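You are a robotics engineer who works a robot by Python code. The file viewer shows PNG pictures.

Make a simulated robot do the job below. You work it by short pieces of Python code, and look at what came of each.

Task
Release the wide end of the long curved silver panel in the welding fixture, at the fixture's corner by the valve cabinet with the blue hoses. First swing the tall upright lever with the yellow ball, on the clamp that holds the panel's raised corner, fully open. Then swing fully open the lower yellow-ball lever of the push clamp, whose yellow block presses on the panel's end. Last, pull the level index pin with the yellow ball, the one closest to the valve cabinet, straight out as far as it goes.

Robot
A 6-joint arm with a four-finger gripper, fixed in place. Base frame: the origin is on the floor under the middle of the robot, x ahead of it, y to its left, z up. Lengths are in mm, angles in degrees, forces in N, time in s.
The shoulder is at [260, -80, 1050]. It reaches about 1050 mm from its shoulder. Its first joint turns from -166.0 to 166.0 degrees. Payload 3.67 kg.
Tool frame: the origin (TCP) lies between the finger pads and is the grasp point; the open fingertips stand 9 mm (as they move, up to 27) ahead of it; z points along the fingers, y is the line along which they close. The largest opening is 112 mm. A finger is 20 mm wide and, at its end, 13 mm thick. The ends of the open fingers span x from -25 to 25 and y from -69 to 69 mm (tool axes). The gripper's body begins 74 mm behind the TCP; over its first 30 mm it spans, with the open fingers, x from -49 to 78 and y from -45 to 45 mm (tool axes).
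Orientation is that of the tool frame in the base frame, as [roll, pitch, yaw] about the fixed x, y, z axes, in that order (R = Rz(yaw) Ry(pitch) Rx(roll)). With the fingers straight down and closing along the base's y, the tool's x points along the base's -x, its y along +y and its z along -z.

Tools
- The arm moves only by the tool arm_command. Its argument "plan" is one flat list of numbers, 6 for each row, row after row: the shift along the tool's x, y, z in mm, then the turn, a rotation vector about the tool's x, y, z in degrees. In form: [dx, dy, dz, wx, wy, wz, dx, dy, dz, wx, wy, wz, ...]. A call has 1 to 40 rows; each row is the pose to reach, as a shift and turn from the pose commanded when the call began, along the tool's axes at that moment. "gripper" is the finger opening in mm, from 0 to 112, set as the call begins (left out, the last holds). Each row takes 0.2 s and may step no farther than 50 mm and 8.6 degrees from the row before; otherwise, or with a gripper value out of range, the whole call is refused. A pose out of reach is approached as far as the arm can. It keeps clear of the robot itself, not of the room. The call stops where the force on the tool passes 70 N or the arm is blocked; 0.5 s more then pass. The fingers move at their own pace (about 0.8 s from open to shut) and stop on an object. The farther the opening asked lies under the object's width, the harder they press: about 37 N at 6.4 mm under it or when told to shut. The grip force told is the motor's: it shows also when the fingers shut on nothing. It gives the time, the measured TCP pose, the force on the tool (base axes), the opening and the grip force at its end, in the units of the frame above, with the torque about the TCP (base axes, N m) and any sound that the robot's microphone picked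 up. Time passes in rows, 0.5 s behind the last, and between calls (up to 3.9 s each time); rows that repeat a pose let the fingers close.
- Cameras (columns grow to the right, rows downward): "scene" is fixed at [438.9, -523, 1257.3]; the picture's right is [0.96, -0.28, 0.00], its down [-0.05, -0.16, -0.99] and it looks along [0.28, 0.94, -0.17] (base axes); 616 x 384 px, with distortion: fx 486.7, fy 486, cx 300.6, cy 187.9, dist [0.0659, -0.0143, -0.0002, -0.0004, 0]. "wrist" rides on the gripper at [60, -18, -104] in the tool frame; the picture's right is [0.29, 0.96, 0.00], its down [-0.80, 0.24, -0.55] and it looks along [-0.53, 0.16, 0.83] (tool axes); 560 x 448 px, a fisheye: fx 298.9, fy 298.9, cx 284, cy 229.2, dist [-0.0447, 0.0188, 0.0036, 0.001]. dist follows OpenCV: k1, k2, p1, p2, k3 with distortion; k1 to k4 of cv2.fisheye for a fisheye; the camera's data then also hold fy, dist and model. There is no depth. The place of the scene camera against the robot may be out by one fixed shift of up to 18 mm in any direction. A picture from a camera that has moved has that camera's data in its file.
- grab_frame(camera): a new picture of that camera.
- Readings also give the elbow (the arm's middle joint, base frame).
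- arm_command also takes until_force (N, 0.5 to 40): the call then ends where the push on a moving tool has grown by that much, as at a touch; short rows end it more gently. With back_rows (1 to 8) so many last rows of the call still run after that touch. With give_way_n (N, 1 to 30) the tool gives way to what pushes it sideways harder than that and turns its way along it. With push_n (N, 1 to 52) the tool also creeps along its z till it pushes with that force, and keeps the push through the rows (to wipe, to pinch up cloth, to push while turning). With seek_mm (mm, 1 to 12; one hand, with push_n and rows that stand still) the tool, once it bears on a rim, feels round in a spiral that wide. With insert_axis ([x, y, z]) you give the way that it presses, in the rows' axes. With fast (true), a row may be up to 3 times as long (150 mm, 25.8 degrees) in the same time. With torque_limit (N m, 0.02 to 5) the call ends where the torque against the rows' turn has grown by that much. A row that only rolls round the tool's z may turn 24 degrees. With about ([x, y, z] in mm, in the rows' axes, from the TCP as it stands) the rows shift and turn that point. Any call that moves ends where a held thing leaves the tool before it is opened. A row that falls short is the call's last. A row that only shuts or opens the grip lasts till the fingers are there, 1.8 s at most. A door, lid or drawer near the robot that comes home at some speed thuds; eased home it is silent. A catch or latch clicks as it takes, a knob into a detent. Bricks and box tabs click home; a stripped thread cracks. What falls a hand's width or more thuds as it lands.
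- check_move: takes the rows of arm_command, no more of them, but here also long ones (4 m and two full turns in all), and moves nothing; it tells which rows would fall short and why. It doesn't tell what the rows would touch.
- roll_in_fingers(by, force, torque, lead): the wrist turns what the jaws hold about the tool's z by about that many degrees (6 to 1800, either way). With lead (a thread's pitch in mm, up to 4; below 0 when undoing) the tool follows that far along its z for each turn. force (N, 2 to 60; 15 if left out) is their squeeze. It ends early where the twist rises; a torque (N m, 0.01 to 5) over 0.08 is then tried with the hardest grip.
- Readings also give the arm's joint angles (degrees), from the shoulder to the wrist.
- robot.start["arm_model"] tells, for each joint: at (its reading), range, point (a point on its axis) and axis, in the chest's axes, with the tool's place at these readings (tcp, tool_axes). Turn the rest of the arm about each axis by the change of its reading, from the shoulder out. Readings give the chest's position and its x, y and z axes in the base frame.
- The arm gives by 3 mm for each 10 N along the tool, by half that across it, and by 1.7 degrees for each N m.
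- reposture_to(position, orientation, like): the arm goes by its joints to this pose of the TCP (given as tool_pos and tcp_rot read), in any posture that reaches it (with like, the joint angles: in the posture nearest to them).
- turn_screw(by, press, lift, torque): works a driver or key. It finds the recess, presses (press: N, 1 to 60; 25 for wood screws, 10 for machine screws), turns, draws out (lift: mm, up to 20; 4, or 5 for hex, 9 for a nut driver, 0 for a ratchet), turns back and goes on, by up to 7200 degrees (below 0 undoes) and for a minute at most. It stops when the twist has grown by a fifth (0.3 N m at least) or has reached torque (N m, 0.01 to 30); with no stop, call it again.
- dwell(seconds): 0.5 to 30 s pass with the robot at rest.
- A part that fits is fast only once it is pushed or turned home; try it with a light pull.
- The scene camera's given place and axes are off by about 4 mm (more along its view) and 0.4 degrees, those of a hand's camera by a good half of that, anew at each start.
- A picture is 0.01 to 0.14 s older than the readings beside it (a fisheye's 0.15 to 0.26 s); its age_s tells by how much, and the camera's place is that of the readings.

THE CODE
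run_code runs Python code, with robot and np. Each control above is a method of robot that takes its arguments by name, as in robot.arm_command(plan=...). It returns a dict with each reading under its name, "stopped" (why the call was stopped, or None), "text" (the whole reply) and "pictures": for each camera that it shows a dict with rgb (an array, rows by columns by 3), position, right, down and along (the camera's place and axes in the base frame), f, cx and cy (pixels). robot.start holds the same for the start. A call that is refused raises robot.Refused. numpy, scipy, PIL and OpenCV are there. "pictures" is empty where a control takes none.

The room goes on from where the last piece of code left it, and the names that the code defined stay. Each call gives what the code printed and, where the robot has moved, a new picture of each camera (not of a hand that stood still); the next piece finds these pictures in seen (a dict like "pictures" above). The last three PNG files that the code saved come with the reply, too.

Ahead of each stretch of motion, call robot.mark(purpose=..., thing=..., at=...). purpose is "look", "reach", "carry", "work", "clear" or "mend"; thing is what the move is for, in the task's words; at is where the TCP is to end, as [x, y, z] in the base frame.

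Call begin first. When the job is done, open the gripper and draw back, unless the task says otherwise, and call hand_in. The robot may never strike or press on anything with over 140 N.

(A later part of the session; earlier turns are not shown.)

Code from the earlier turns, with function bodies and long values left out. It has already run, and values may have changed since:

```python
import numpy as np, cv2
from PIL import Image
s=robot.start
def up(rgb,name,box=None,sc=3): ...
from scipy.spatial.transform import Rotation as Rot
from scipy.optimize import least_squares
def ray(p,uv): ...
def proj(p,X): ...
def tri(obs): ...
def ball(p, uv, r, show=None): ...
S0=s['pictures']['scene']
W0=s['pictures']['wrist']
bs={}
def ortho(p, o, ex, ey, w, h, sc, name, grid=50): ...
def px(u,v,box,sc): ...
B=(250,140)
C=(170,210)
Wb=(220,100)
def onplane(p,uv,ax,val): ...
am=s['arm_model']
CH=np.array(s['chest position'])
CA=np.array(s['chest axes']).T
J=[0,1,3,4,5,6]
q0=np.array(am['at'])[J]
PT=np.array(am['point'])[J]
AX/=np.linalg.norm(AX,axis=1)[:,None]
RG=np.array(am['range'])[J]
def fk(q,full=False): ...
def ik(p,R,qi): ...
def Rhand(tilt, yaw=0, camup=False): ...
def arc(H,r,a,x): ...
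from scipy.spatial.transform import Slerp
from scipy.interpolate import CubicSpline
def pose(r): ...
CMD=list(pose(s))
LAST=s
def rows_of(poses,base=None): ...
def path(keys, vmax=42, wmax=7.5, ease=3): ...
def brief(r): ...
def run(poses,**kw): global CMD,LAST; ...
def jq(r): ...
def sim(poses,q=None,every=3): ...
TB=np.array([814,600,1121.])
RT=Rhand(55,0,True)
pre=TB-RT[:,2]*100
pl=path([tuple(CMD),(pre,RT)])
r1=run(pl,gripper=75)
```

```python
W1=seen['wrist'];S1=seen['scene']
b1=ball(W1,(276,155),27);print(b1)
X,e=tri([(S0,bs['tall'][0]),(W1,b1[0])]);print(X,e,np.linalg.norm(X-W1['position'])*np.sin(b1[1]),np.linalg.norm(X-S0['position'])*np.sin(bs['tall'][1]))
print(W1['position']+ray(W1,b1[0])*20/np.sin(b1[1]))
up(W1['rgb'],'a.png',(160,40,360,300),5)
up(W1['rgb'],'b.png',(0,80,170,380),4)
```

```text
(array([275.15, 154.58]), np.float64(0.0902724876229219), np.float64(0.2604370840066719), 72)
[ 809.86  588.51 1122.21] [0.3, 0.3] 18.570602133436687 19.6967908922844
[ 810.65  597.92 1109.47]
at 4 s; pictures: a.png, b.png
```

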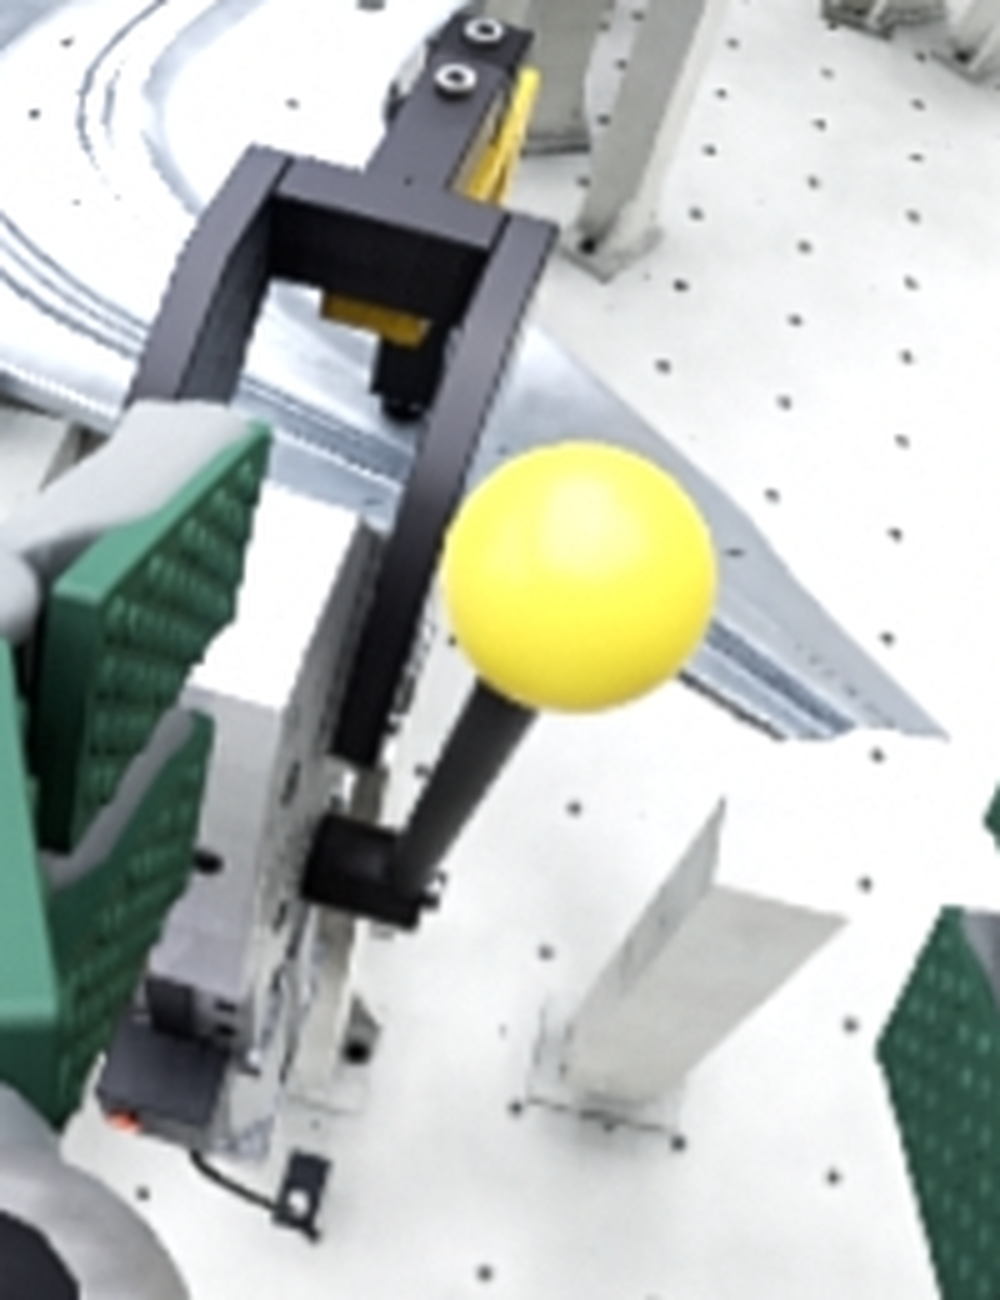

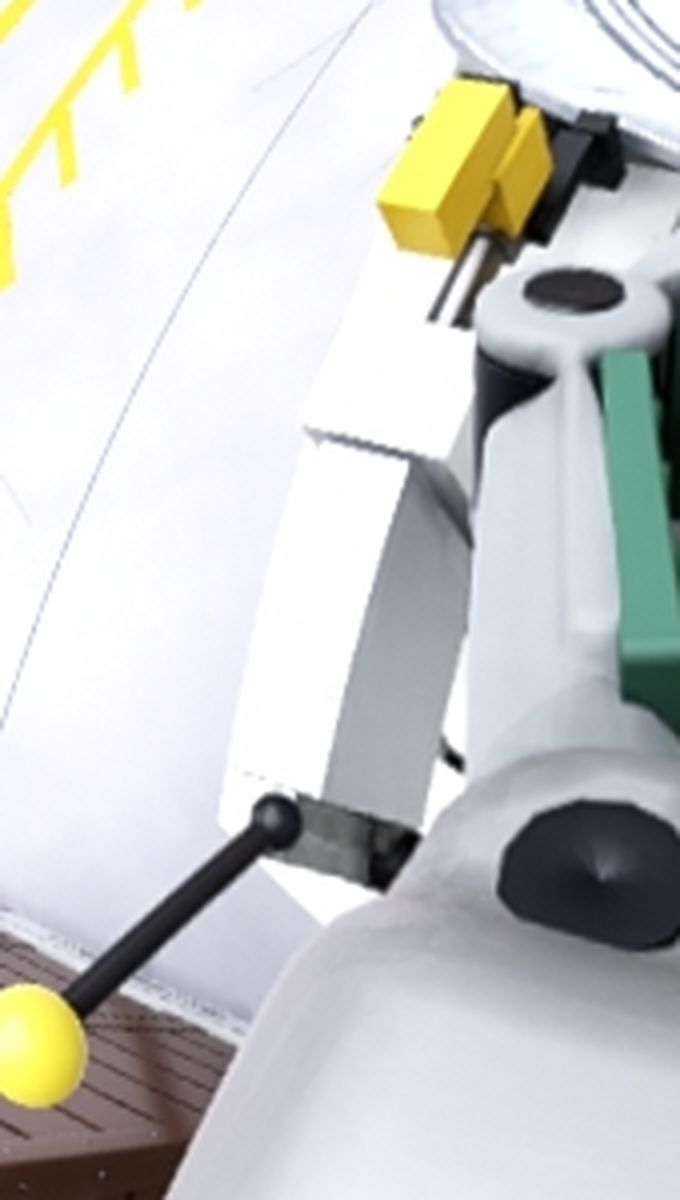

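```python
A=(160,40)
print('hub end',tri([(S0,px(440,718,B,7)),(W1,px(428,893,A,5))]))
print('hub rod',tri([(S0,px(413,718,B,7)),(W1,px(402,888,A,5))]))
print('LED',tri([(W0,px(290,268,(310,230),10)),(W1,px(122,1120,A,5))]),tri([(S0,px(300,906,B,7)),(W1,px(122,1120,A,5))]))
print('hole R',tri([(W0,px(437,782,(310,230),10)),(W1,px(207,861,A,5))]),tri([(S0,px(345,456,B,7)),(W1,px(207,861,A,5))]))
pb1=px(31,1046,(0,80),4)
print('push ball',tri([(W0,bs['pushW'][0]),(W1,pb1)]),tri([(W0,bs['pushW'][0]),(W1,pb1),(S0,bs['push'][0])]))
print('push knee',tri([(W0,px(545,520,(275,130),9)),(W1,px(277,822,(0,80),4))]))
print(W1['position']+ray(W1,b1[0])*19/np.sin(b1[1]))
print(proj(W1,pose(r1)[0]),W1['position'])
```

```text
hub end (array([807.69, 628.01, 905.27]), [1.9, 1.9])
hub rod (array([798.89, 627.94, 905.81]), [0.3, 0.3])
LED (array([734.5 , 553.19, 858.01]), [2.3, 2.3]) (array([735.25, 553.76, 865.31]), [0.4, 0.4])
hole R (array([ 758.56,  577.75, 1009.82]), [2.1, 2.1]) (array([ 758.79,  577.32, 1016.39]), [0.1, 0.1])
push ball (array([531.1 , 368.09, 946.64]), [1.2, 1.2]) (array([530.28, 368.49, 949.89]), [2.0, 2.6, 2.7])
push knee (array([557.12, 471.13, 852.79]), [0.9, 0.9])
[ 809.91  591.4  1118.42]
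[285.44 214.19] [ 795.8  467.6 1288.4]
at 4 s; pictures: none, as the robot has not moved
```

```python
TB=np.array([810,591,1118.])
robot.mark(purpose='reach',thing='tall upright lever with the yellow ball',at=[float(v) for v in TB])
pl=path([tuple(CMD),(TB,RT)],vmax=28,ease=2)
r2=run(pl)
W2=r2['pictures']['wrist']
print(proj(W2,pose(r2)[0]))
```

```text
{'stopped': None, 'time': 6.1, 'tool_pos': [809.9, 592.9, 1120.3], 'tcp_rot': [-179.7, -55.1, 89.8], 'contact_force': [1.0, 0.7, -1.1], 'torque': [0.0, -0.06, 0.01], 'opening': 74.9, 'finger_force': 0.0, 'joint angles': [-44.7, 49.8, 0.0, 43.9, 47.6, 52.2, 116.2], 'elbow': [509.8, 164.1, 1292.7]}
["joints allow a turn about the tool's z of: [50.0, -280.0]"]
Traceback (most recent call last):
  File "code9", line 6, in <module>
    W2=r2['pictures']['wrist']
       ~~~~~~~~~~~~~~^^^^^^^^^
KeyError: 'wrist'
at 6 s; pictures: scene, wrist
```

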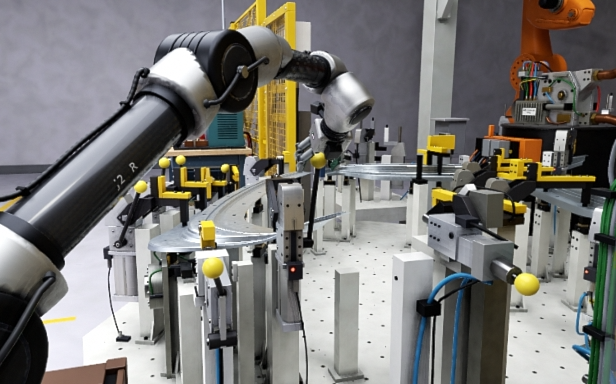

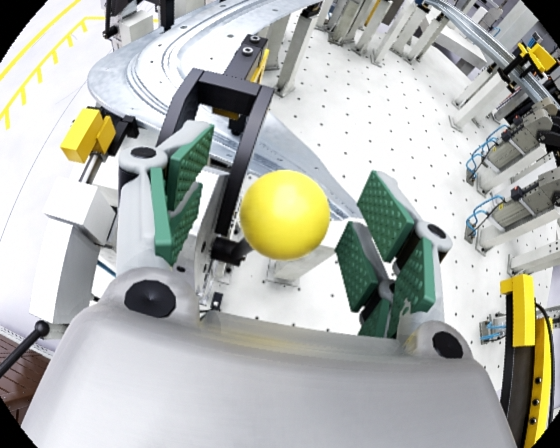

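```python
W2=seen['wrist']
b2=ball(W2,(285,214),45);print(b2)
X,e=tri([(W1,b1[0]),(W2,b2[0])]);print(X,e)
X,e=tri([(S0,bs['tall'][0]),(W2,b2[0])]);print(X,e,np.linalg.norm(X-W2['position'])*np.sin(b2[1]))
Xb=W2['position']+ray(W2,b2[0])*19/np.sin(b2[1]);print(Xb)
p,R=pose(r2);print('tool',R.T@(Xb-p),R.T@(X-p))
r=robot.grab_frame(camera='wrist');print(r.keys(),r['text'])
up(W2['rgb'],'a.png',(180,150,340,330),6)
```

```text
(array([284.7 , 213.78]), np.float64(0.14809497367063898), np.float64(0.3349459211703114), 72)
[ 811.46  600.59 1106.2 ] [0.6, 0.6]
[ 810.51  593.15 1121.63] [1.1, 1.1] 18.025266051651407
[ 810.42  596.31 1115.71]
tool [-1.81  0.54  5.42] [ 1.23  0.61 -0.56]
dict_keys(['stopped', 'text', 'taken', 'pictures']) taken
at 6 s; pictures: a.png
```

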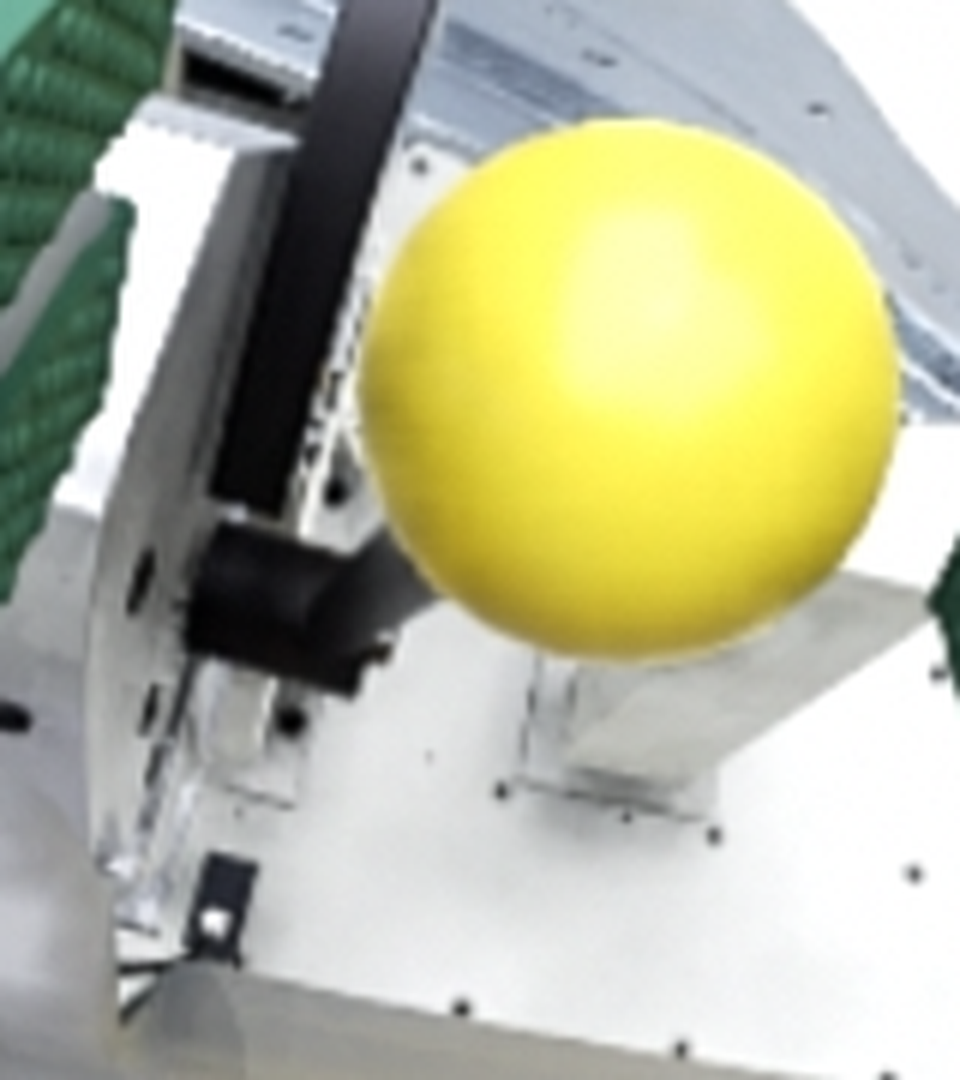

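```python
print('hub end',tri([(S0,px(440,718,B,7)),(W2,px(372,655,(180,150),6))]))
robot.mark(purpose='reach',thing='tall upright lever with the yellow ball',at=[float(v) for v in TB])
r3=run([tuple(CMD)],gripper=0)
```

```text
hub end (array([807.9 , 628.68, 904.91]), [1.9, 1.9])
{'stopped': None, 'time': 7.7, 'tool_pos': [812.0, 591.6, 1120.5], 'tcp_rot': [179.7, -55.1, 90.2], 'contact_force': [11.1, 1.6, 1.8], 'torque': [0.04, -0.12, -0.17], 'opening': 38.5, 'finger_force': 34.6, 'joint angles': [-44.6, 50.0, 0.0, 43.4, 47.4, 52.3, 116.1], 'elbow': [509.9, 164.0, 1291.0]}
['mean force: [6.37, 1.0, 1.46]', "joints allow a turn about the tool's z of: [50.0, -280.0]"]
at 8 s; pictures: scene, wrist
```

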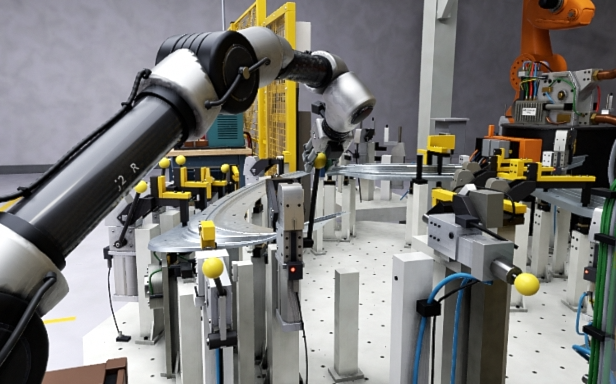

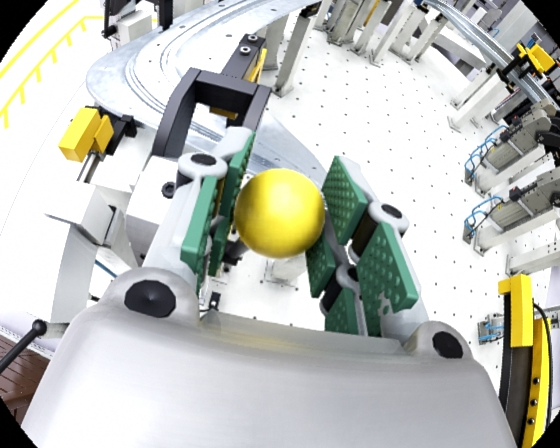

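```python
HT=(628.3,901.5);rT=np.hypot(628.3-591,1118-901.5);a0=np.degrees(np.arctan2(628.3-591,1118-901.5));print(rT,a0)
def tallpose(a): return (arc(HT,rT,a,812.7),Rhand(55+(a-a0)*0.25,0,True))
angs=a0+np.cumsum([1,1.5,2,2.5,3,4,4,4,4,4,4,3,2,1])
pl=[tallpose(a) for a in angs]
robot.mark(purpose='work',thing='tall upright lever with the yellow ball',at=[float(v) for v in pl[-1][0]])
r4=run(pl)
print(angs[-1],pl[-1][0])
```

```text
219.68964472637302 9.775317066861177
{'stopped': None, 'time': 10.9, 'tool_pos': [806.1, 464.7, 1048.8], 'tcp_rot': [-179.7, -65.6, 90.4], 'contact_force': [-18.0, 5.0, 9.6], 'torque': [0.22, -0.07, 0.17], 'opening': 37.9, 'finger_force': 33.0, 'joint angles': [-32.3, 41.9, 0.0, 74.2, 78.3, 52.3, 74.9], 'elbow': [524.6, 87.7, 1338.8]}
["joints allow a turn about the tool's z of: [90.0, -240.0]"]
49.77531706686118 [ 812.7   460.56 1043.37]
at 11 s; pictures: scene, wrist
```

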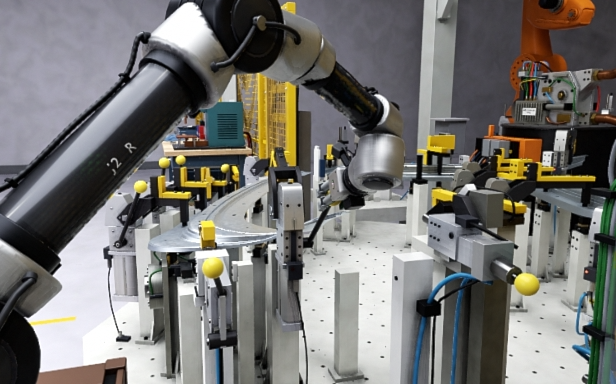

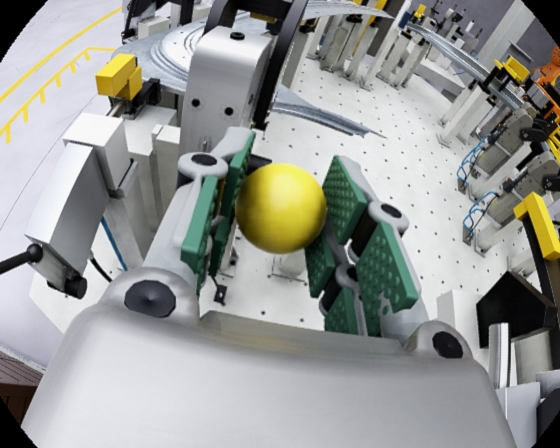

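```python
W4=seen['wrist'];S4=seen['scene']
def overlay(p,segs,name,box,sc):
    im=Image.fromarray(np.asarray(p['rgb']).astype(np.uint8)).crop(box);im=np.array(im.resize((im.width*sc,im.height*sc),Image.LANCZOS))
    for a,b in segs:
        uv=(proj(p,np.linspace(a,b,20))+0.5-box[:2])*sc
        cv2.polylines(im,[np.round(uv).astype(np.int32)],False,(255,0,0),1)
    Image.fromarray(im).save(name)
segs=[((x,575,700),(x,575,1080)) for x in (712,774)]
overlay(S0,segs,'a.png',(250,140,350,340),6)
up(W4['rgb'],'b.png',(160,0,340,200),6)
up(S4['rgb'],'c.png',(240,120,400,290),6)
```

```text
at 11 s; pictures: a.png, b.png, c.png
```

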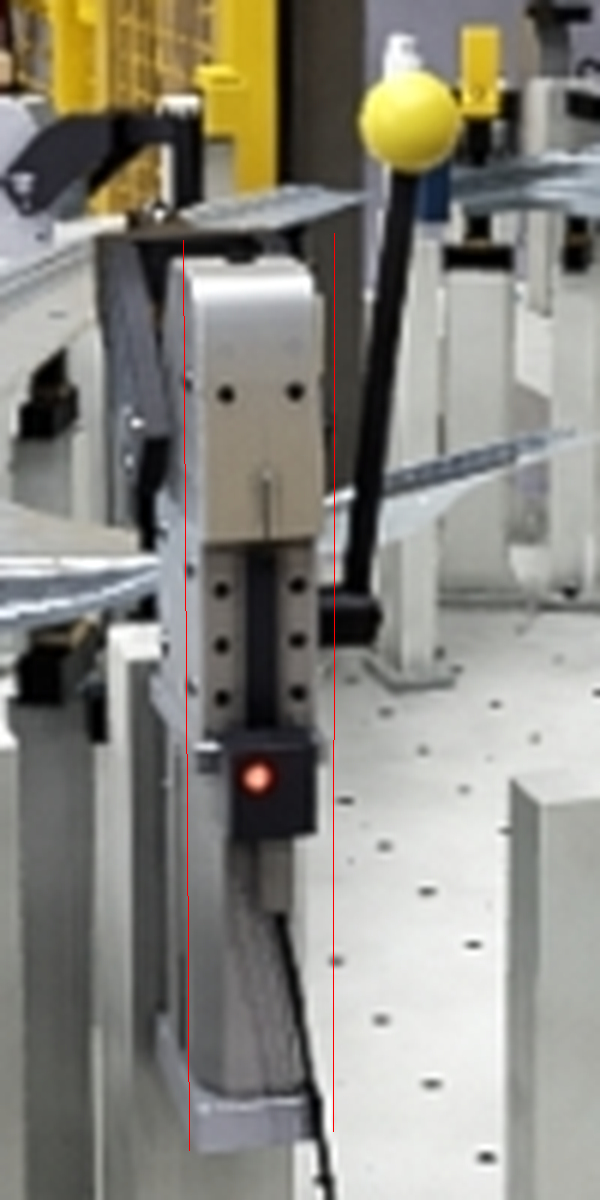

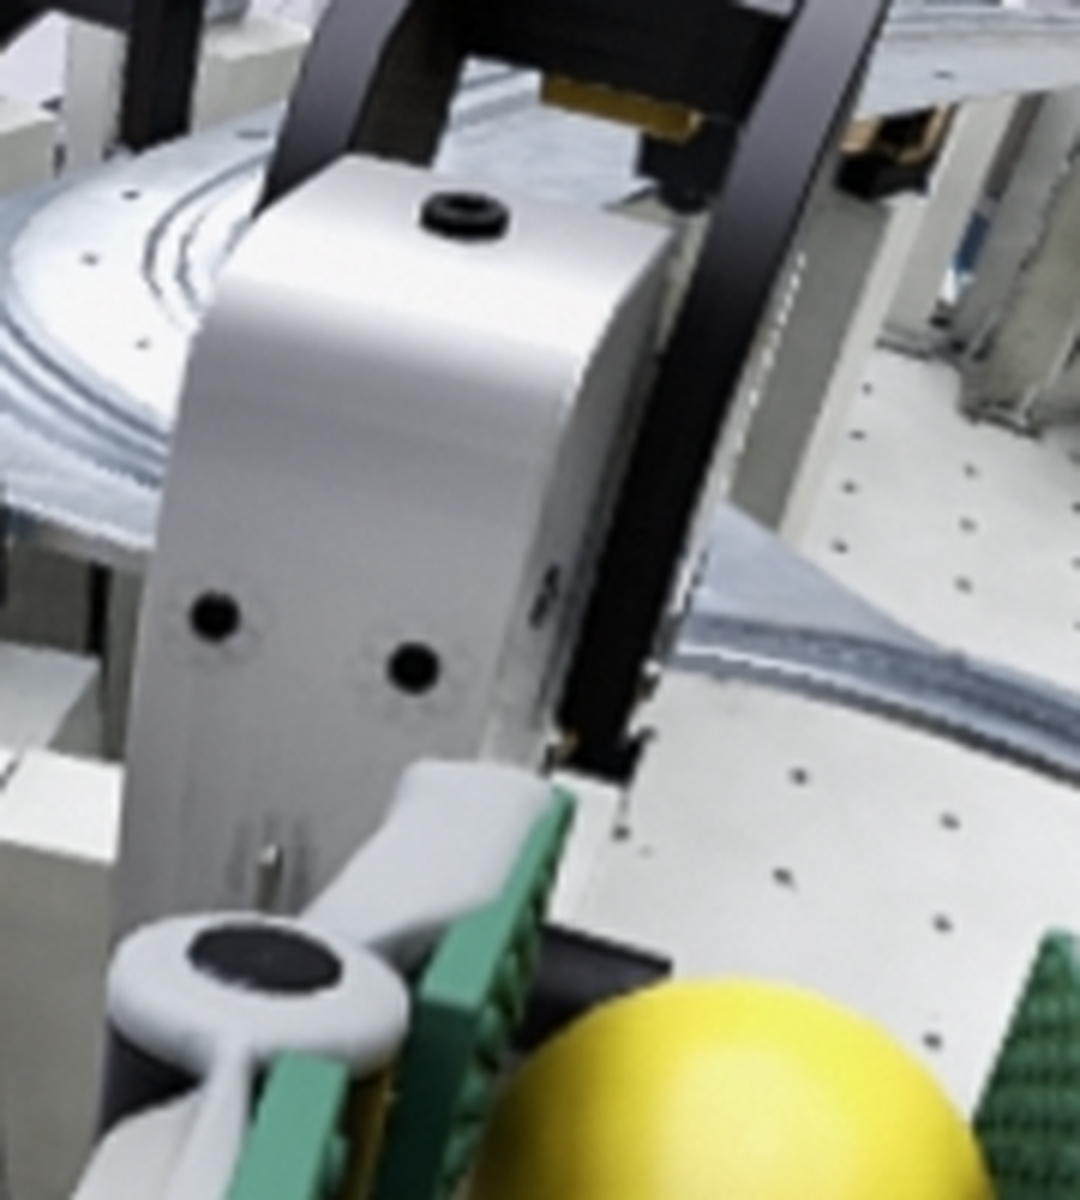

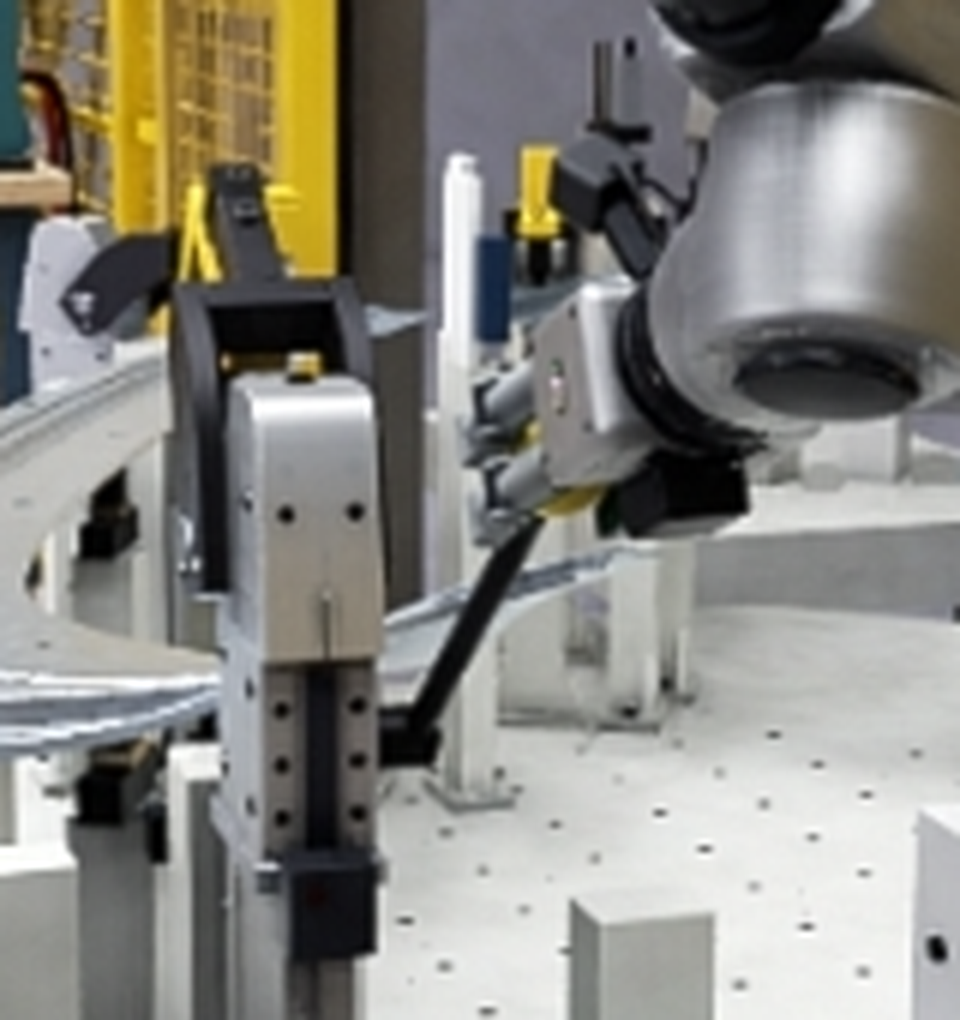

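```python
D=(160,0)
hl=onplane(W4,px(215,616,D,6),2,1015);hr=onplane(W4,px(414,668,D,6),2,1015);print(hl,hr,np.degrees(np.arctan2(*(hr-hl)[[1,0]])))
for a,b in [((252,146),(558,227)),((280,192),(490,250)),((455,78),(483,30))]:
    u=onplane(W1,px(*a,A,5),2,1055);v=onplane(W1,px(*b,A,5),2,1055);print(u,v,np.degrees(np.arctan2(*(v-u)[[1,0]])))
ortho(W1,[650,900,1055],[1,0,0],[0,-1,0],250,350,3.5,'a.png')
b4=ball(W4,(281,208),45);print(b4)
Xb=W4['position']+ray(W4,b4[0])*18.3/np.sin(b4[1]);print(Xb);p,R=pose(r4);print(R.T@(Xb-p))
```

```text
[ 735.18  570.68 1015.  ] [ 761.28  569.12 1015.  ] -3.415574118772039
[ 716.08  739.35 1055.  ] [ 791.84  735.37 1055.  ] -3.0115137843445923
[ 727.92  724.81 1055.  ] [ 778.74  721.32 1055.  ] -3.920160435862582
[ 754.86  784.34 1055.  ] [ 756.18  809.83 1055.  ] 87.05217331916374
(array([280.24, 205.63]), np.float64(0.14501514995083373), np.float64(1.5666646246765454), 72)
[ 805.18  473.19 1047.18]
[ 2.03 -0.82  8.41]
at 11 s; pictures: a.png
```

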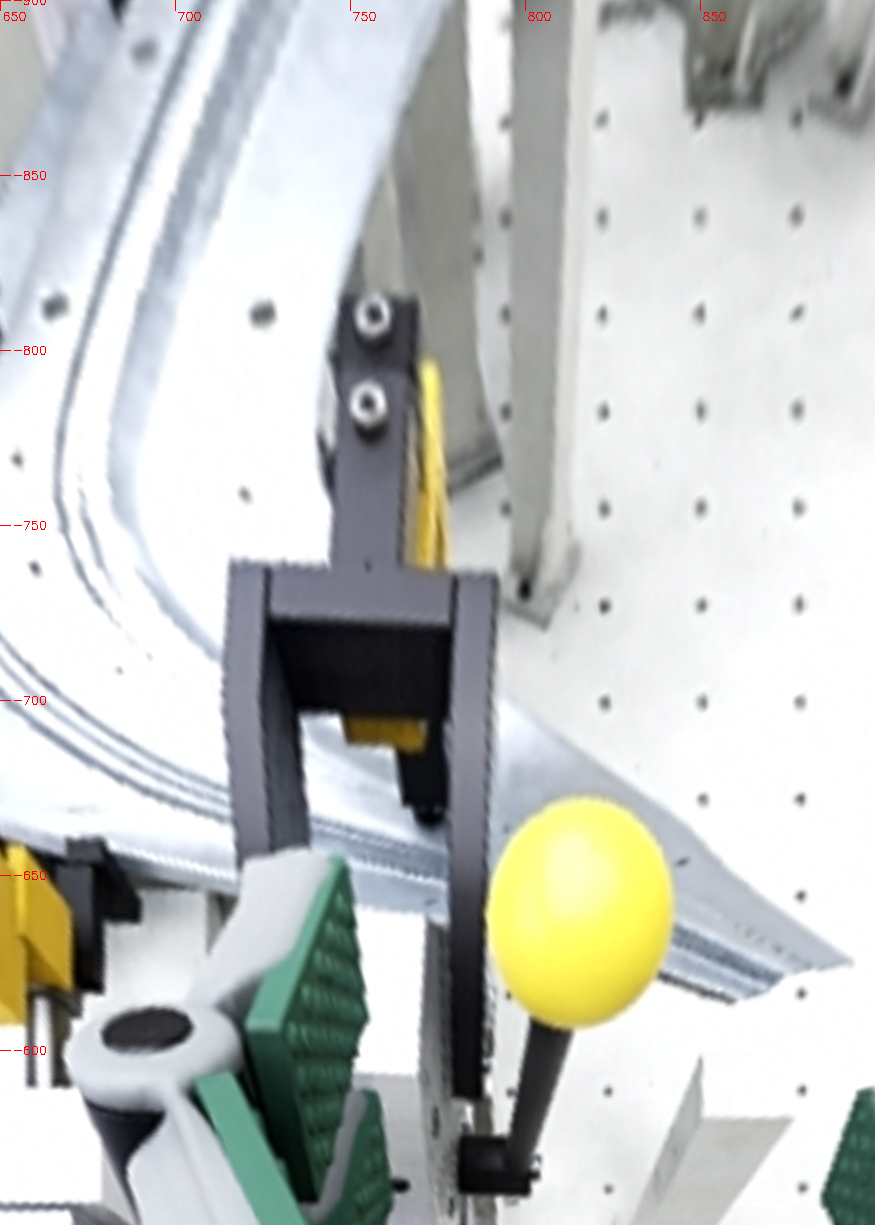

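```python
HT=(628.3,902.5);rT=219.0
def tallpose(a):
    p=arc(HT,rT,a,0);p[0]=812.3-0.056*(591.6-p[1])
    return (p,Rhand(55+(a-a0)*0.25,-3.2*min(1,(a-50)/20),True))
angs=np.arange(52.5,137,3.0)
pl=[tallpose(a) for a in angs]
sim(pl,every=7)
robot.mark(purpose='work',thing='tall upright lever with the yellow ball',at=[float(v) for v in pl[-1][0]])
r5=run(pl,until_force=22)
def ang(r,H):
    p=np.array(r['tool_pos']);F=np.array(r['contact_force']);a=np.arctan2(H[0]-p[1],p[2]-H[1])
    print('angle',np.degrees(a),'r',np.hypot(H[0]-p[1],p[2]-H[1]),'Frad',-F[1]*np.sin(a)+F[2]*np.cos(a),'Ftan',-F[1]*np.cos(a)-F[2]*np.sin(a))
ang(r5,HT)
```

```text
0 [ 805.  455. 1036.] [-31.  42.  77.  80.  52.  72.] 0.0 elb [ 527.   84. 1338.] wr [ 803.  239. 1133.]
7 [803. 418. 965.] [-27.  47.  85.  95.  55.  52.] 0.0 elb [ 558.   71. 1313.] wr [ 790.  195. 1042.]
14 [802. 410. 885.] [-25.  56.  85. 103.  62.  39.] 0.0 elb [ 600.   77. 1251.] wr [789. 181. 942.]
21 [803. 431. 808.] [-25.  68.  78. 110.  67.  32.] 0.0 elb [ 629.   95. 1169.] wr [790. 197. 843.]
28 [806. 478. 744.] [-28.  81.  64. 115.  70.  31.] 0.0 elb [ 633.  122. 1078.] wr [793. 242. 757.]
{'stopped': "stopped in row 14: the force on the tool changed by as much as was asked; the commanded pose now lies on the row's line, as far along as the tool got", 'time': 17.7, 'tool_pos': [802.4, 408.1, 919.4], 'tcp_rot': [178.7, -75.1, 87.8], 'contact_force': [1.5, -5.1, 1.1], 'torque': [0.1, -0.09, 0.07], 'opening': 37.9, 'finger_force': 33.1, 'joint angles': [-24.9, 51.7, 0.0, 86.7, 101.6, 60.2, 41.9], 'elbow': [586.1, 71.6, 1280.4]}
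["joints allow a turn about the tool's z of: [130.0, -210.0]", "stopped in row 14: the force on the tool changed by as much as was asked; the commanded pose now lies on the row's line, as far along as the tool got"]
angle 85.61124355608926 r 220.84757186801934 Frad 5.169221424278266 Ftan -0.706505390483737
at 18 s; pictures: scene, wrist
```

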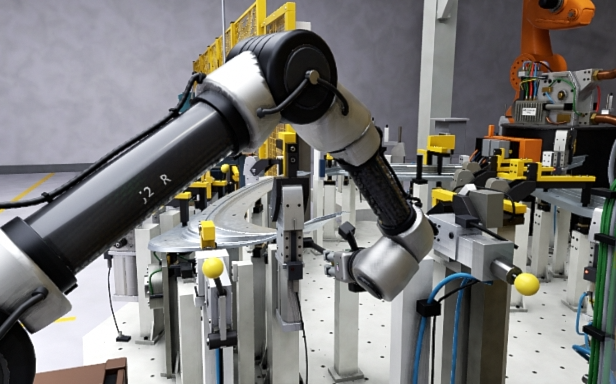

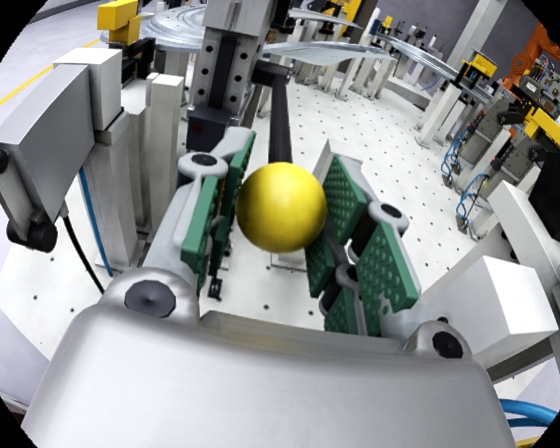

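```python
rT=219.5
angs=np.arange(88,137,2.5)
pl=[tallpose(a) for a in angs]
robot.mark(purpose='work',thing='tall upright lever with the yellow ball',at=[float(v) for v in pl[-1][0]])
r6=run(pl,until_force=20)
ang(r6,HT)
```

```text
{'stopped': "stopped in row 2: the force on the tool changed by as much as was asked; the commanded pose now lies on the row's line, as far along as the tool got", 'time': 18.9, 'tool_pos': [802.5, 408.2, 919.3], 'tcp_rot': [179.8, -75.0, 86.9], 'contact_force': [0.7, -2.6, 2.5], 'torque': [0.04, 0.0, -0.01], 'opening': 37.9, 'finger_force': 33.1, 'joint angles': [-24.9, 51.8, 0.0, 86.4, 101.2, 60.3, 42.5], 'elbow': [583.5, 71.0, 1280.8]}
["joints allow a turn about the tool's z of: [130.0, -210.0]", "stopped in row 2: the force on the tool changed by as much as was asked; the commanded pose now lies on the row's line, as far along as the tool got"]
angle 85.63513739329143 r 220.74023194696517 Frad 2.7827278905260067 Ftan -2.294869383491941
at 19 s; pictures: scene, wrist
```

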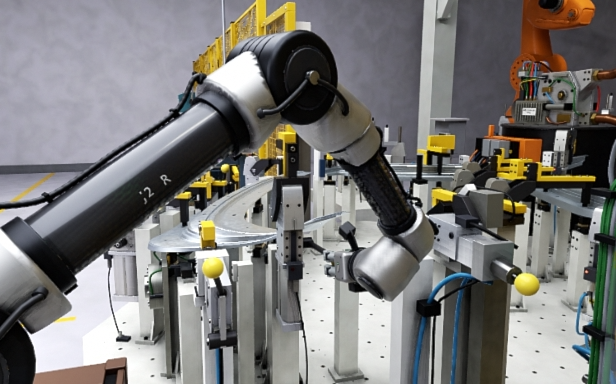

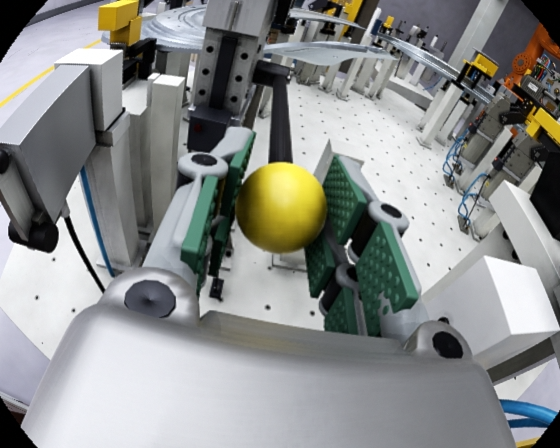

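```python
W6=seen['wrist'];S6=seen['scene']
up(S6['rgb'],'a.png',(240,110,460,320),5)
up(W6['rgb'],'b.png',(0,0,200,300),4)
# push clamp features from the close views
print('hub R end',tri([(W4,(82,287)),(W6,(43,238))]))
up(W4['rgb'],'c.png',(0,40,200,340),4)
```

```text
hub R end (array([583.25, 474.83, 746.9 ]), [5.0, 5.0])
at 19 s; pictures: a.png, b.png, c.png
```

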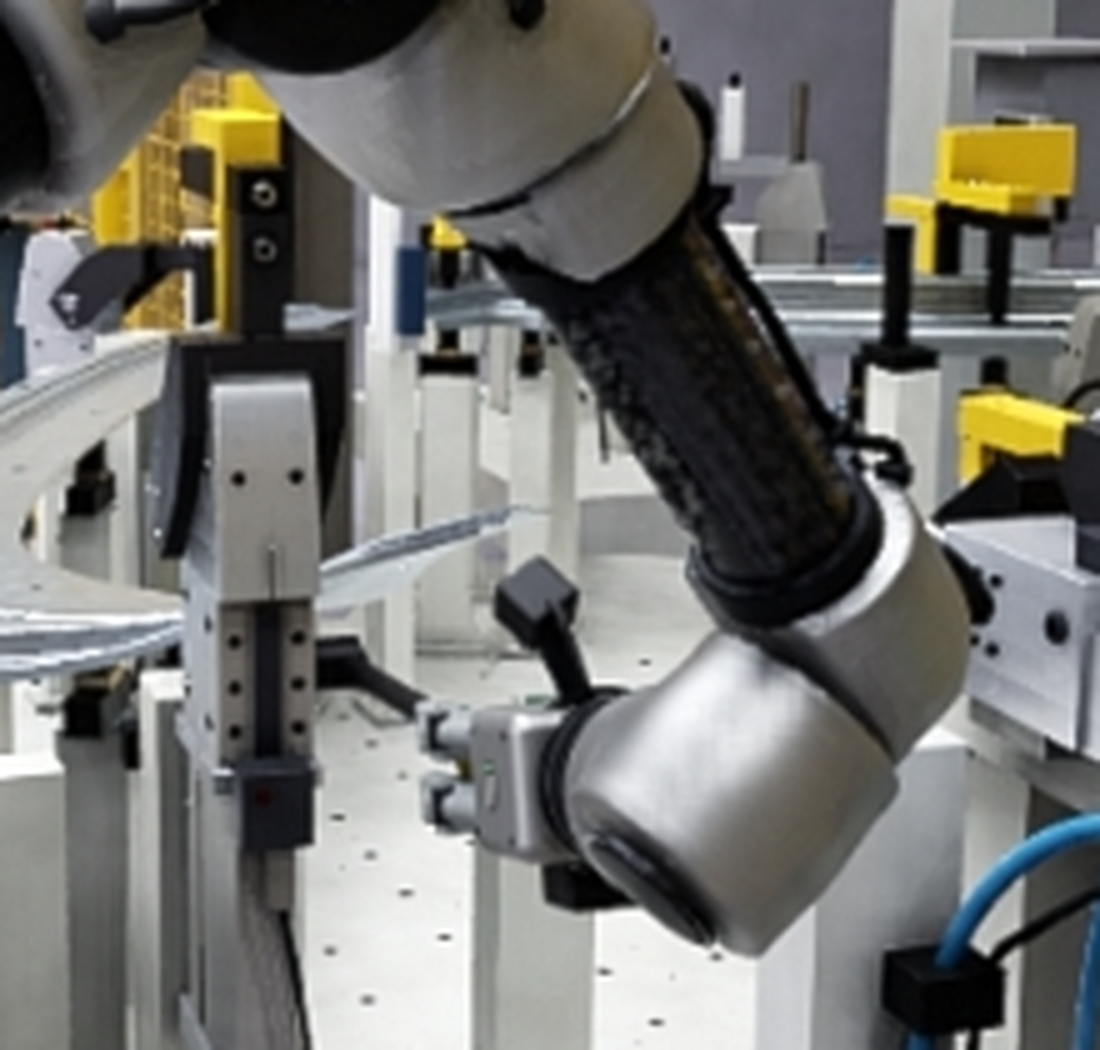

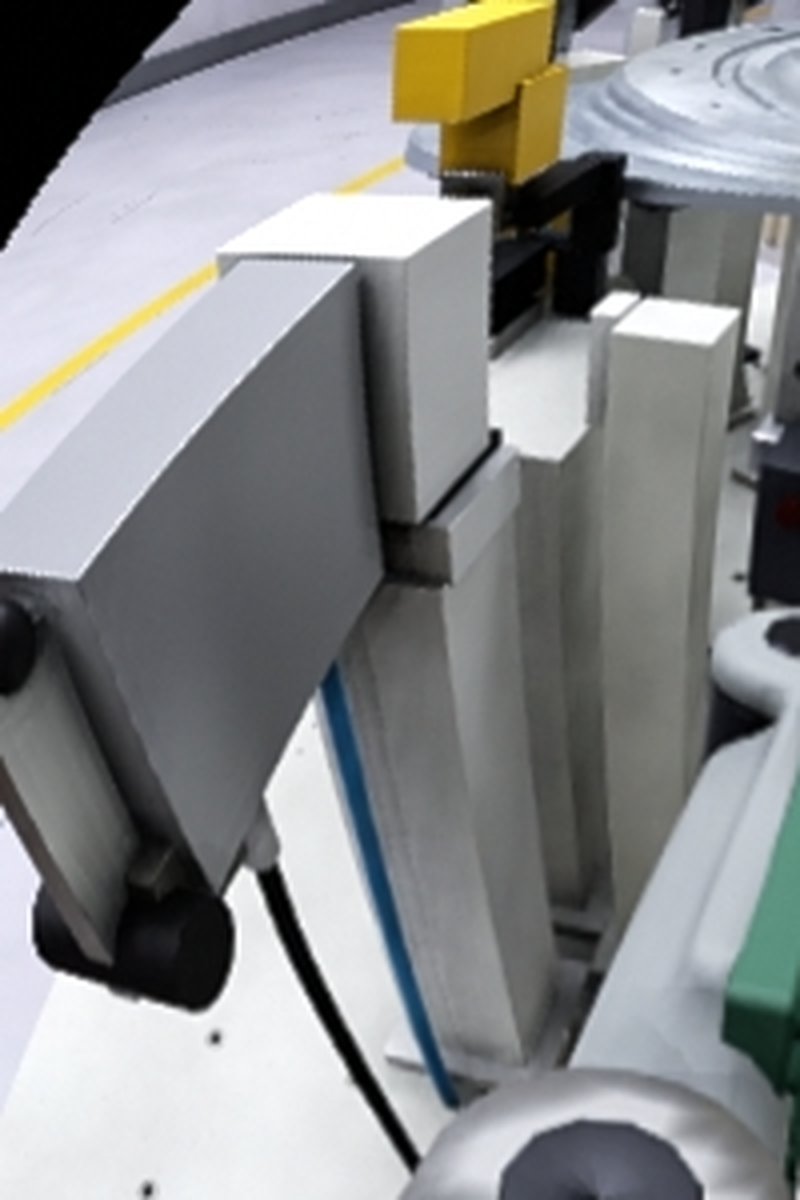

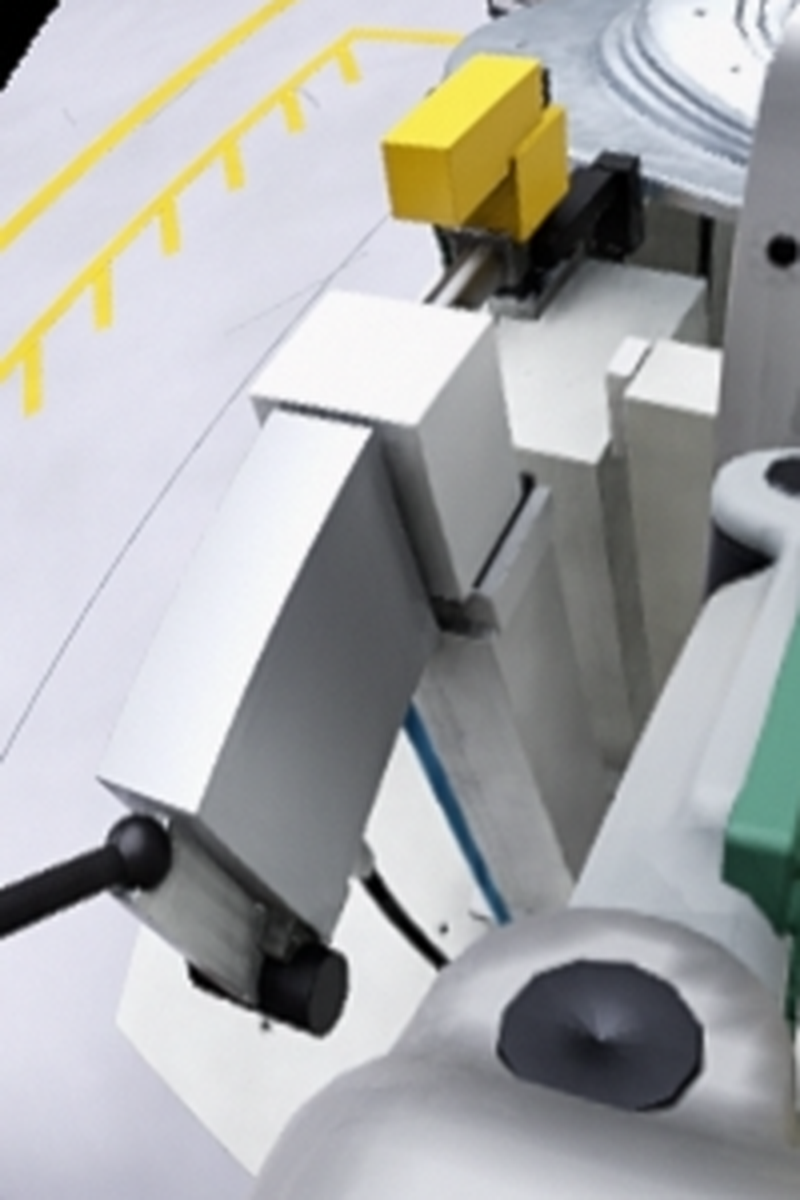

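```python
o4=(W4,px(328,988,(0,40),4));o6=(W6,px(206,953,(0,0),4));oS=(S0,px(465,897,C,7))
print('hub R',tri([o4,o6,oS]),tri([o6,oS]),tri([o4,oS]))
print('knee',tri([(W0,px(545,520,(275,130),9)),(W1,px(277,822,(0,80),4)),(W4,px(139,852,(0,40),4)),(S0,px(364,585,C,7))]))
print('hub L',tri([(W0,px(530,272,(275,130),9)),(S0,px(265,915,C,7))]))
E=(275,130)
c1=tri([(W0,px(572,628,E,9)),(W4,px(197,815,(0,40),4)),(W6,px(78,581,(0,0),4))]);print('top near R',c1)
c2=tri([(W0,px(1030,803,E,9)),(W4,px(371,429,(0,40),4)),(W6,px(353,264,(0,0),4))]);print('top far R',c2)
for P,a,b in [(W0,px(572,628,E,9),px(1030,803,E,9)),(W0,px(625,482,E,9),px(1103,660,E,9)),(W4,px(197,815,(0,40),4),px(371,429,(0,40),4)),(W6,px(78,581,(0,0),4),px(353,264,(0,0),4))]:
    u=onplane(P,a,2,870);v=onplane(P,b,2,870);print(u,v,np.degrees(np.arctan2(*(v-u)[[1,0]])))
```

```text
hub R (array([587.12, 477.43, 747.46]), [0.4, 2.0, 1.7]) (array([587.26, 477.01, 747.63]), [1.9, 1.9]) (array([586.75, 477.86, 748.46]), [0.7, 0.7])
knee (array([557.87, 471.89, 854.38]), [2.2, 0.2, 2.8, 2.9])
hub L (array([524.81, 469.59, 756.71]), [0.8, 0.8])
top near R (array([580.69, 486.67, 860.58]), [1.3, 0.5, 0.8])
top far R (array([580.64, 615.49, 882.99]), [1.3, 1.5, 0.4])
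[575.99 482.02 870.  ] [586.29 621.68 870.  ] 85.78084114676012
[534.83 479.76 870.  ] [540.79 621.19 870.  ] 87.5859158707507
[587.37 484.25 870.  ] [569.34 628.25 870.  ] 97.13693529971161
[593.8  476.94 870.  ] [559.82 646.14 870.  ] 101.35619808043622
at 19 s; pictures: none, as the robot has not moved
```

```python
HP=(475.5,749.);PB=np.array([530.5,368.5,948.])
for t0,k in [(28,0.3),(45,0.25),(55,0.2)]:
    print(t0,k);q=jq(LAST)
    for a in (28,45,60,80,100,120,140):
        p=arc(HP,226,a,530.5);q,e=ik(p,Rhand(t0+k*(a-28),0,True),q);f=fk(q,True)[2];print('  ',a,np.round(p),np.round(q),round(e,1),np.round(f[2]),np.round(f[4]))
```

```text
28 0.3
   28 [530. 369. 949.] [-58.  19. 118.  39.  23. 115.] 0.0 [ 353.   72. 1437.] [ 531.  258. 1157.]
   45 [530. 316. 909.] [-48.  21. 125.  70.  23.  75.] 0.0 [ 385.   60. 1432.] [ 531.  186. 1107.]
   60 [530. 280. 862.] [-37.  27. 130.  95.  29.  38.] 0.0 [ 442.   60. 1408.] [ 531.  135. 1049.]
   80 [530. 253. 788.] [-27.  42. 134. 113.  42.   5.] 0.0 [ 540.   64. 1336.] [530.  90. 959.]
   100 [530. 253. 710.] [-23.  59. 129. 119.  53. -10.] 0.0 [ 613.   72. 1232.] [530.  73. 863.]
   120 [530. 280. 636.] [-25.  74. 120. 122.  62. -13.] 0.0 [ 639.   95. 1132.] [530.  85. 770.]
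   140 [530. 330. 576.] [-30.  84. 107. 125.  68. -11.] 0.0 [ 628.  133. 1054.] [530. 122. 688.]
45 0.25
   28 [530. 369. 949.] [-47.  21. 122.  88.  29.  59.] 0.0 [ 388.   56. 1433.] [ 531.  202. 1116.]
   45 [530. 316. 909.] [-36.  25. 131. 103.  39.  32.] 0.0 [ 434.   47. 1417.] [ 531.  136. 1063.]
   60 [530. 280. 862.] [-28.  34. 135. 110.  48.  13.] 0.0 [ 499.   48. 1378.] [ 531.   91. 1004.]
   80 [530. 253. 788.] [-21.  51. 134. 113.  60.  -5.] 0.0 [ 590.   46. 1286.] [530.  52. 914.]
   100 [530. 253. 710.] [-19.  67. 126. 115.  68. -14.] 0.0 [ 644.   51. 1177.] [530.  42. 817.]
   120 [530. 280. 636.] [-22.  80. 115. 116.  74. -15.] 0.0 [ 654.   77. 1081.] [530.  60. 725.]
   140 [530. 330. 576.] [-28.  90. 102. 121.  79. -11.] 0.0 [ 634.  119. 1008.] [530. 104. 645.]
55 0.2
   28 [530. 369. 949.] [-41.  24. 126. 105.  40.  36.] 0.0 [ 416.   54. 1423.] [ 531.  176. 1084.]
   45 [530. 316. 909.] [-32.  30. 133. 110.  51.  19.] 0.0 [ 467.   48. 1399.] [ 531.  114. 1033.]
   60 [530. 280. 862.] [-25.  39. 135. 112.  59.   5.] 0.0 [ 533.   45. 1352.] [530.  72. 975.]
   80 [530. 253. 788.] [-19.  56. 133. 112.  68.  -9.] 0.0 [ 613.   39. 1255.] [530.  38. 887.]
   100 [530. 253. 710.] [-17.  71. 124. 112.  75. -15.] 0.0 [ 655.   43. 1149.] [530.  32. 793.]
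   120 [530. 280. 636.] [-21.  83. 113. 114.  80. -15.] 0.0 [ 658.   71. 1059.] [530.  53. 704.]
   140 [530. 330. 576.] [-28.  93. 100. 119.  83. -11.] 0.0 [633. 115. 991.] [530.  99. 627.]
at 19 s; pictures: none, as the robot has not moved
```

```python
p,R=CMD
RP=Rhand(45,0,True);preP=PB-RP[:,2]*70
back=p-R[:,2]*60
robot.mark(purpose='clear',thing='tall upright lever with the yellow ball',at=[float(v) for v in back])
r7=run([(p,R)],gripper=70)
pl=path([(p,R),(p-R[:,2]*30,R),(back+[-14,0,3],Rhand(72,-3,True)),(np.array([660,312,985.]),Rhand(58,-1,True)),(preP,RP)],vmax=36)
sim(pl,every=2)
robot.mark(purpose='reach',thing='lower yellow-ball lever of the push clamp',at=[float(v) for v in preP])
r8=run(pl)
```

```text
{'stopped': None, 'time': 19.9, 'tool_pos': [800.4, 409.7, 918.5], 'tcp_rot': [178.4, -74.9, 88.4], 'contact_force': [-1.0, 0.4, -0.2], 'torque': [-0.03, 0.01, 0.02], 'opening': 70.1, 'finger_force': 0.1, 'joint angles': [-25.0, 51.8, 0.0, 86.4, 101.2, 60.1, 42.0], 'elbow': [585.9, 71.4, 1279.3]}
['mean force: [-0.09, -0.81, 1.42]', "joints allow a turn about the tool's z of: [130.0, -210.0]"]
0 [803. 400. 921.] [-24.  52.  87. 101.  61.  43.] 0.0 elb [ 585.   66. 1282.] wr [790. 172. 983.]
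2 [793. 361. 933.] [-22.  48.  92.  98.  61.  42.] 0.0 elb [ 576.   45. 1305.] wr [ 781.  135. 1001.]
4 [744. 323. 957.] [-21.  38. 102.  92.  57.  44.] 0.0 elb [ 533.   26. 1359.] wr [ 735.  106. 1051.]
6 [681. 313. 980.] [-25.  28. 111.  88.  51.  48.] 0.0 elb [ 475.   19. 1404.] wr [ 676.  108. 1097.]
8 [615. 313. 993.] [-31.  20. 119.  84.  44.  54.] 0.0 elb [ 415.   13. 1435.] wr [ 613.  123. 1133.]
10 [556. 317. 997.] [-39.  13. 124.  79.  36.  64.] 0.0 elb [ 366.    6. 1453.] wr [ 555.  142. 1156.]
12 [530. 319. 997.] [-43.  11. 126.  76.  32.  69.] 0.0 elb [ 347.    2. 1459.] wr [ 531.  152. 1165.]
{'stopped': None, 'time': 23.5, 'tool_pos': [531.1, 319.9, 995.8], 'tcp_rot': [179.6, -45.2, 90.3], 'contact_force': [-0.4, -0.7, -0.6], 'torque': [0.03, -0.02, -0.03], 'opening': 70.1, 'finger_force': 0.0, 'joint angles': [-43.3, 11.0, 0.0, 126.4, 77.2, 31.8, 68.0], 'elbow': [344.5, 4.8, 1457.1]}
["joints allow a turn about the tool's z of: [100.0, -240.0]"]
at 24 s; pictures: scene, wrist
```

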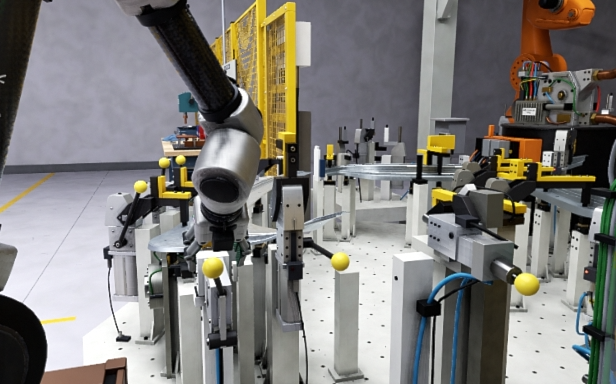

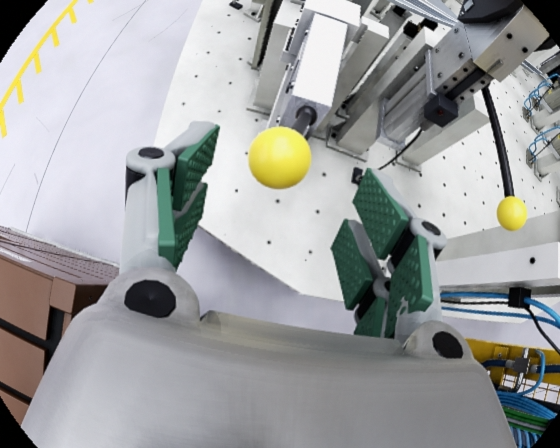

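```python
W8=seen['wrist'];S8=seen['scene']
b8=ball(W8,(280,157),31);print(b8)
X,e=tri([(S0,bs['push'][0]),(W8,b8[0])]);print(X,e,np.linalg.norm(X-W8['position'])*np.sin(b8[1]))
Xs=W8['position']+ray(W8,b8[0])*18.3/np.sin(b8[1]);print(Xs)
bt=ball(S8,(340,261),9.5);btw=ball(W8,(512,213),15);print(bt,btw,tri([(S8,bt[0]),(W8,btw[0])]))
# first grasp: the ball's true place in the hand camera
print('ball seen at grasp',ray(W2,b2[0]), 'pred here',proj(W8,PB))
```

```text
(array([279.28, 156.88]), np.float64(0.10331875940583485), np.float64(0.26511769346097813), 72)
[528.46 367.24 952.58] [0.0, 0.0] 18.244628786449308
[528.55 367.47 952.1 ]
(array([339.53, 260.75]), np.float64(0.018177463882043634), np.float64(0.09542164686766413), 72) (array([511.78, 212.83]), np.float64(0.052311405312914325), np.float64(0.11807653682305977), 72) (array([801.22, 417.47, 919.07]), [4.2, 4.2])
ball seen at grasp [ 0.15  0.42 -0.89] pred here [281.41 158.94]
at 24 s; pictures: none, as the robot has not moved
```

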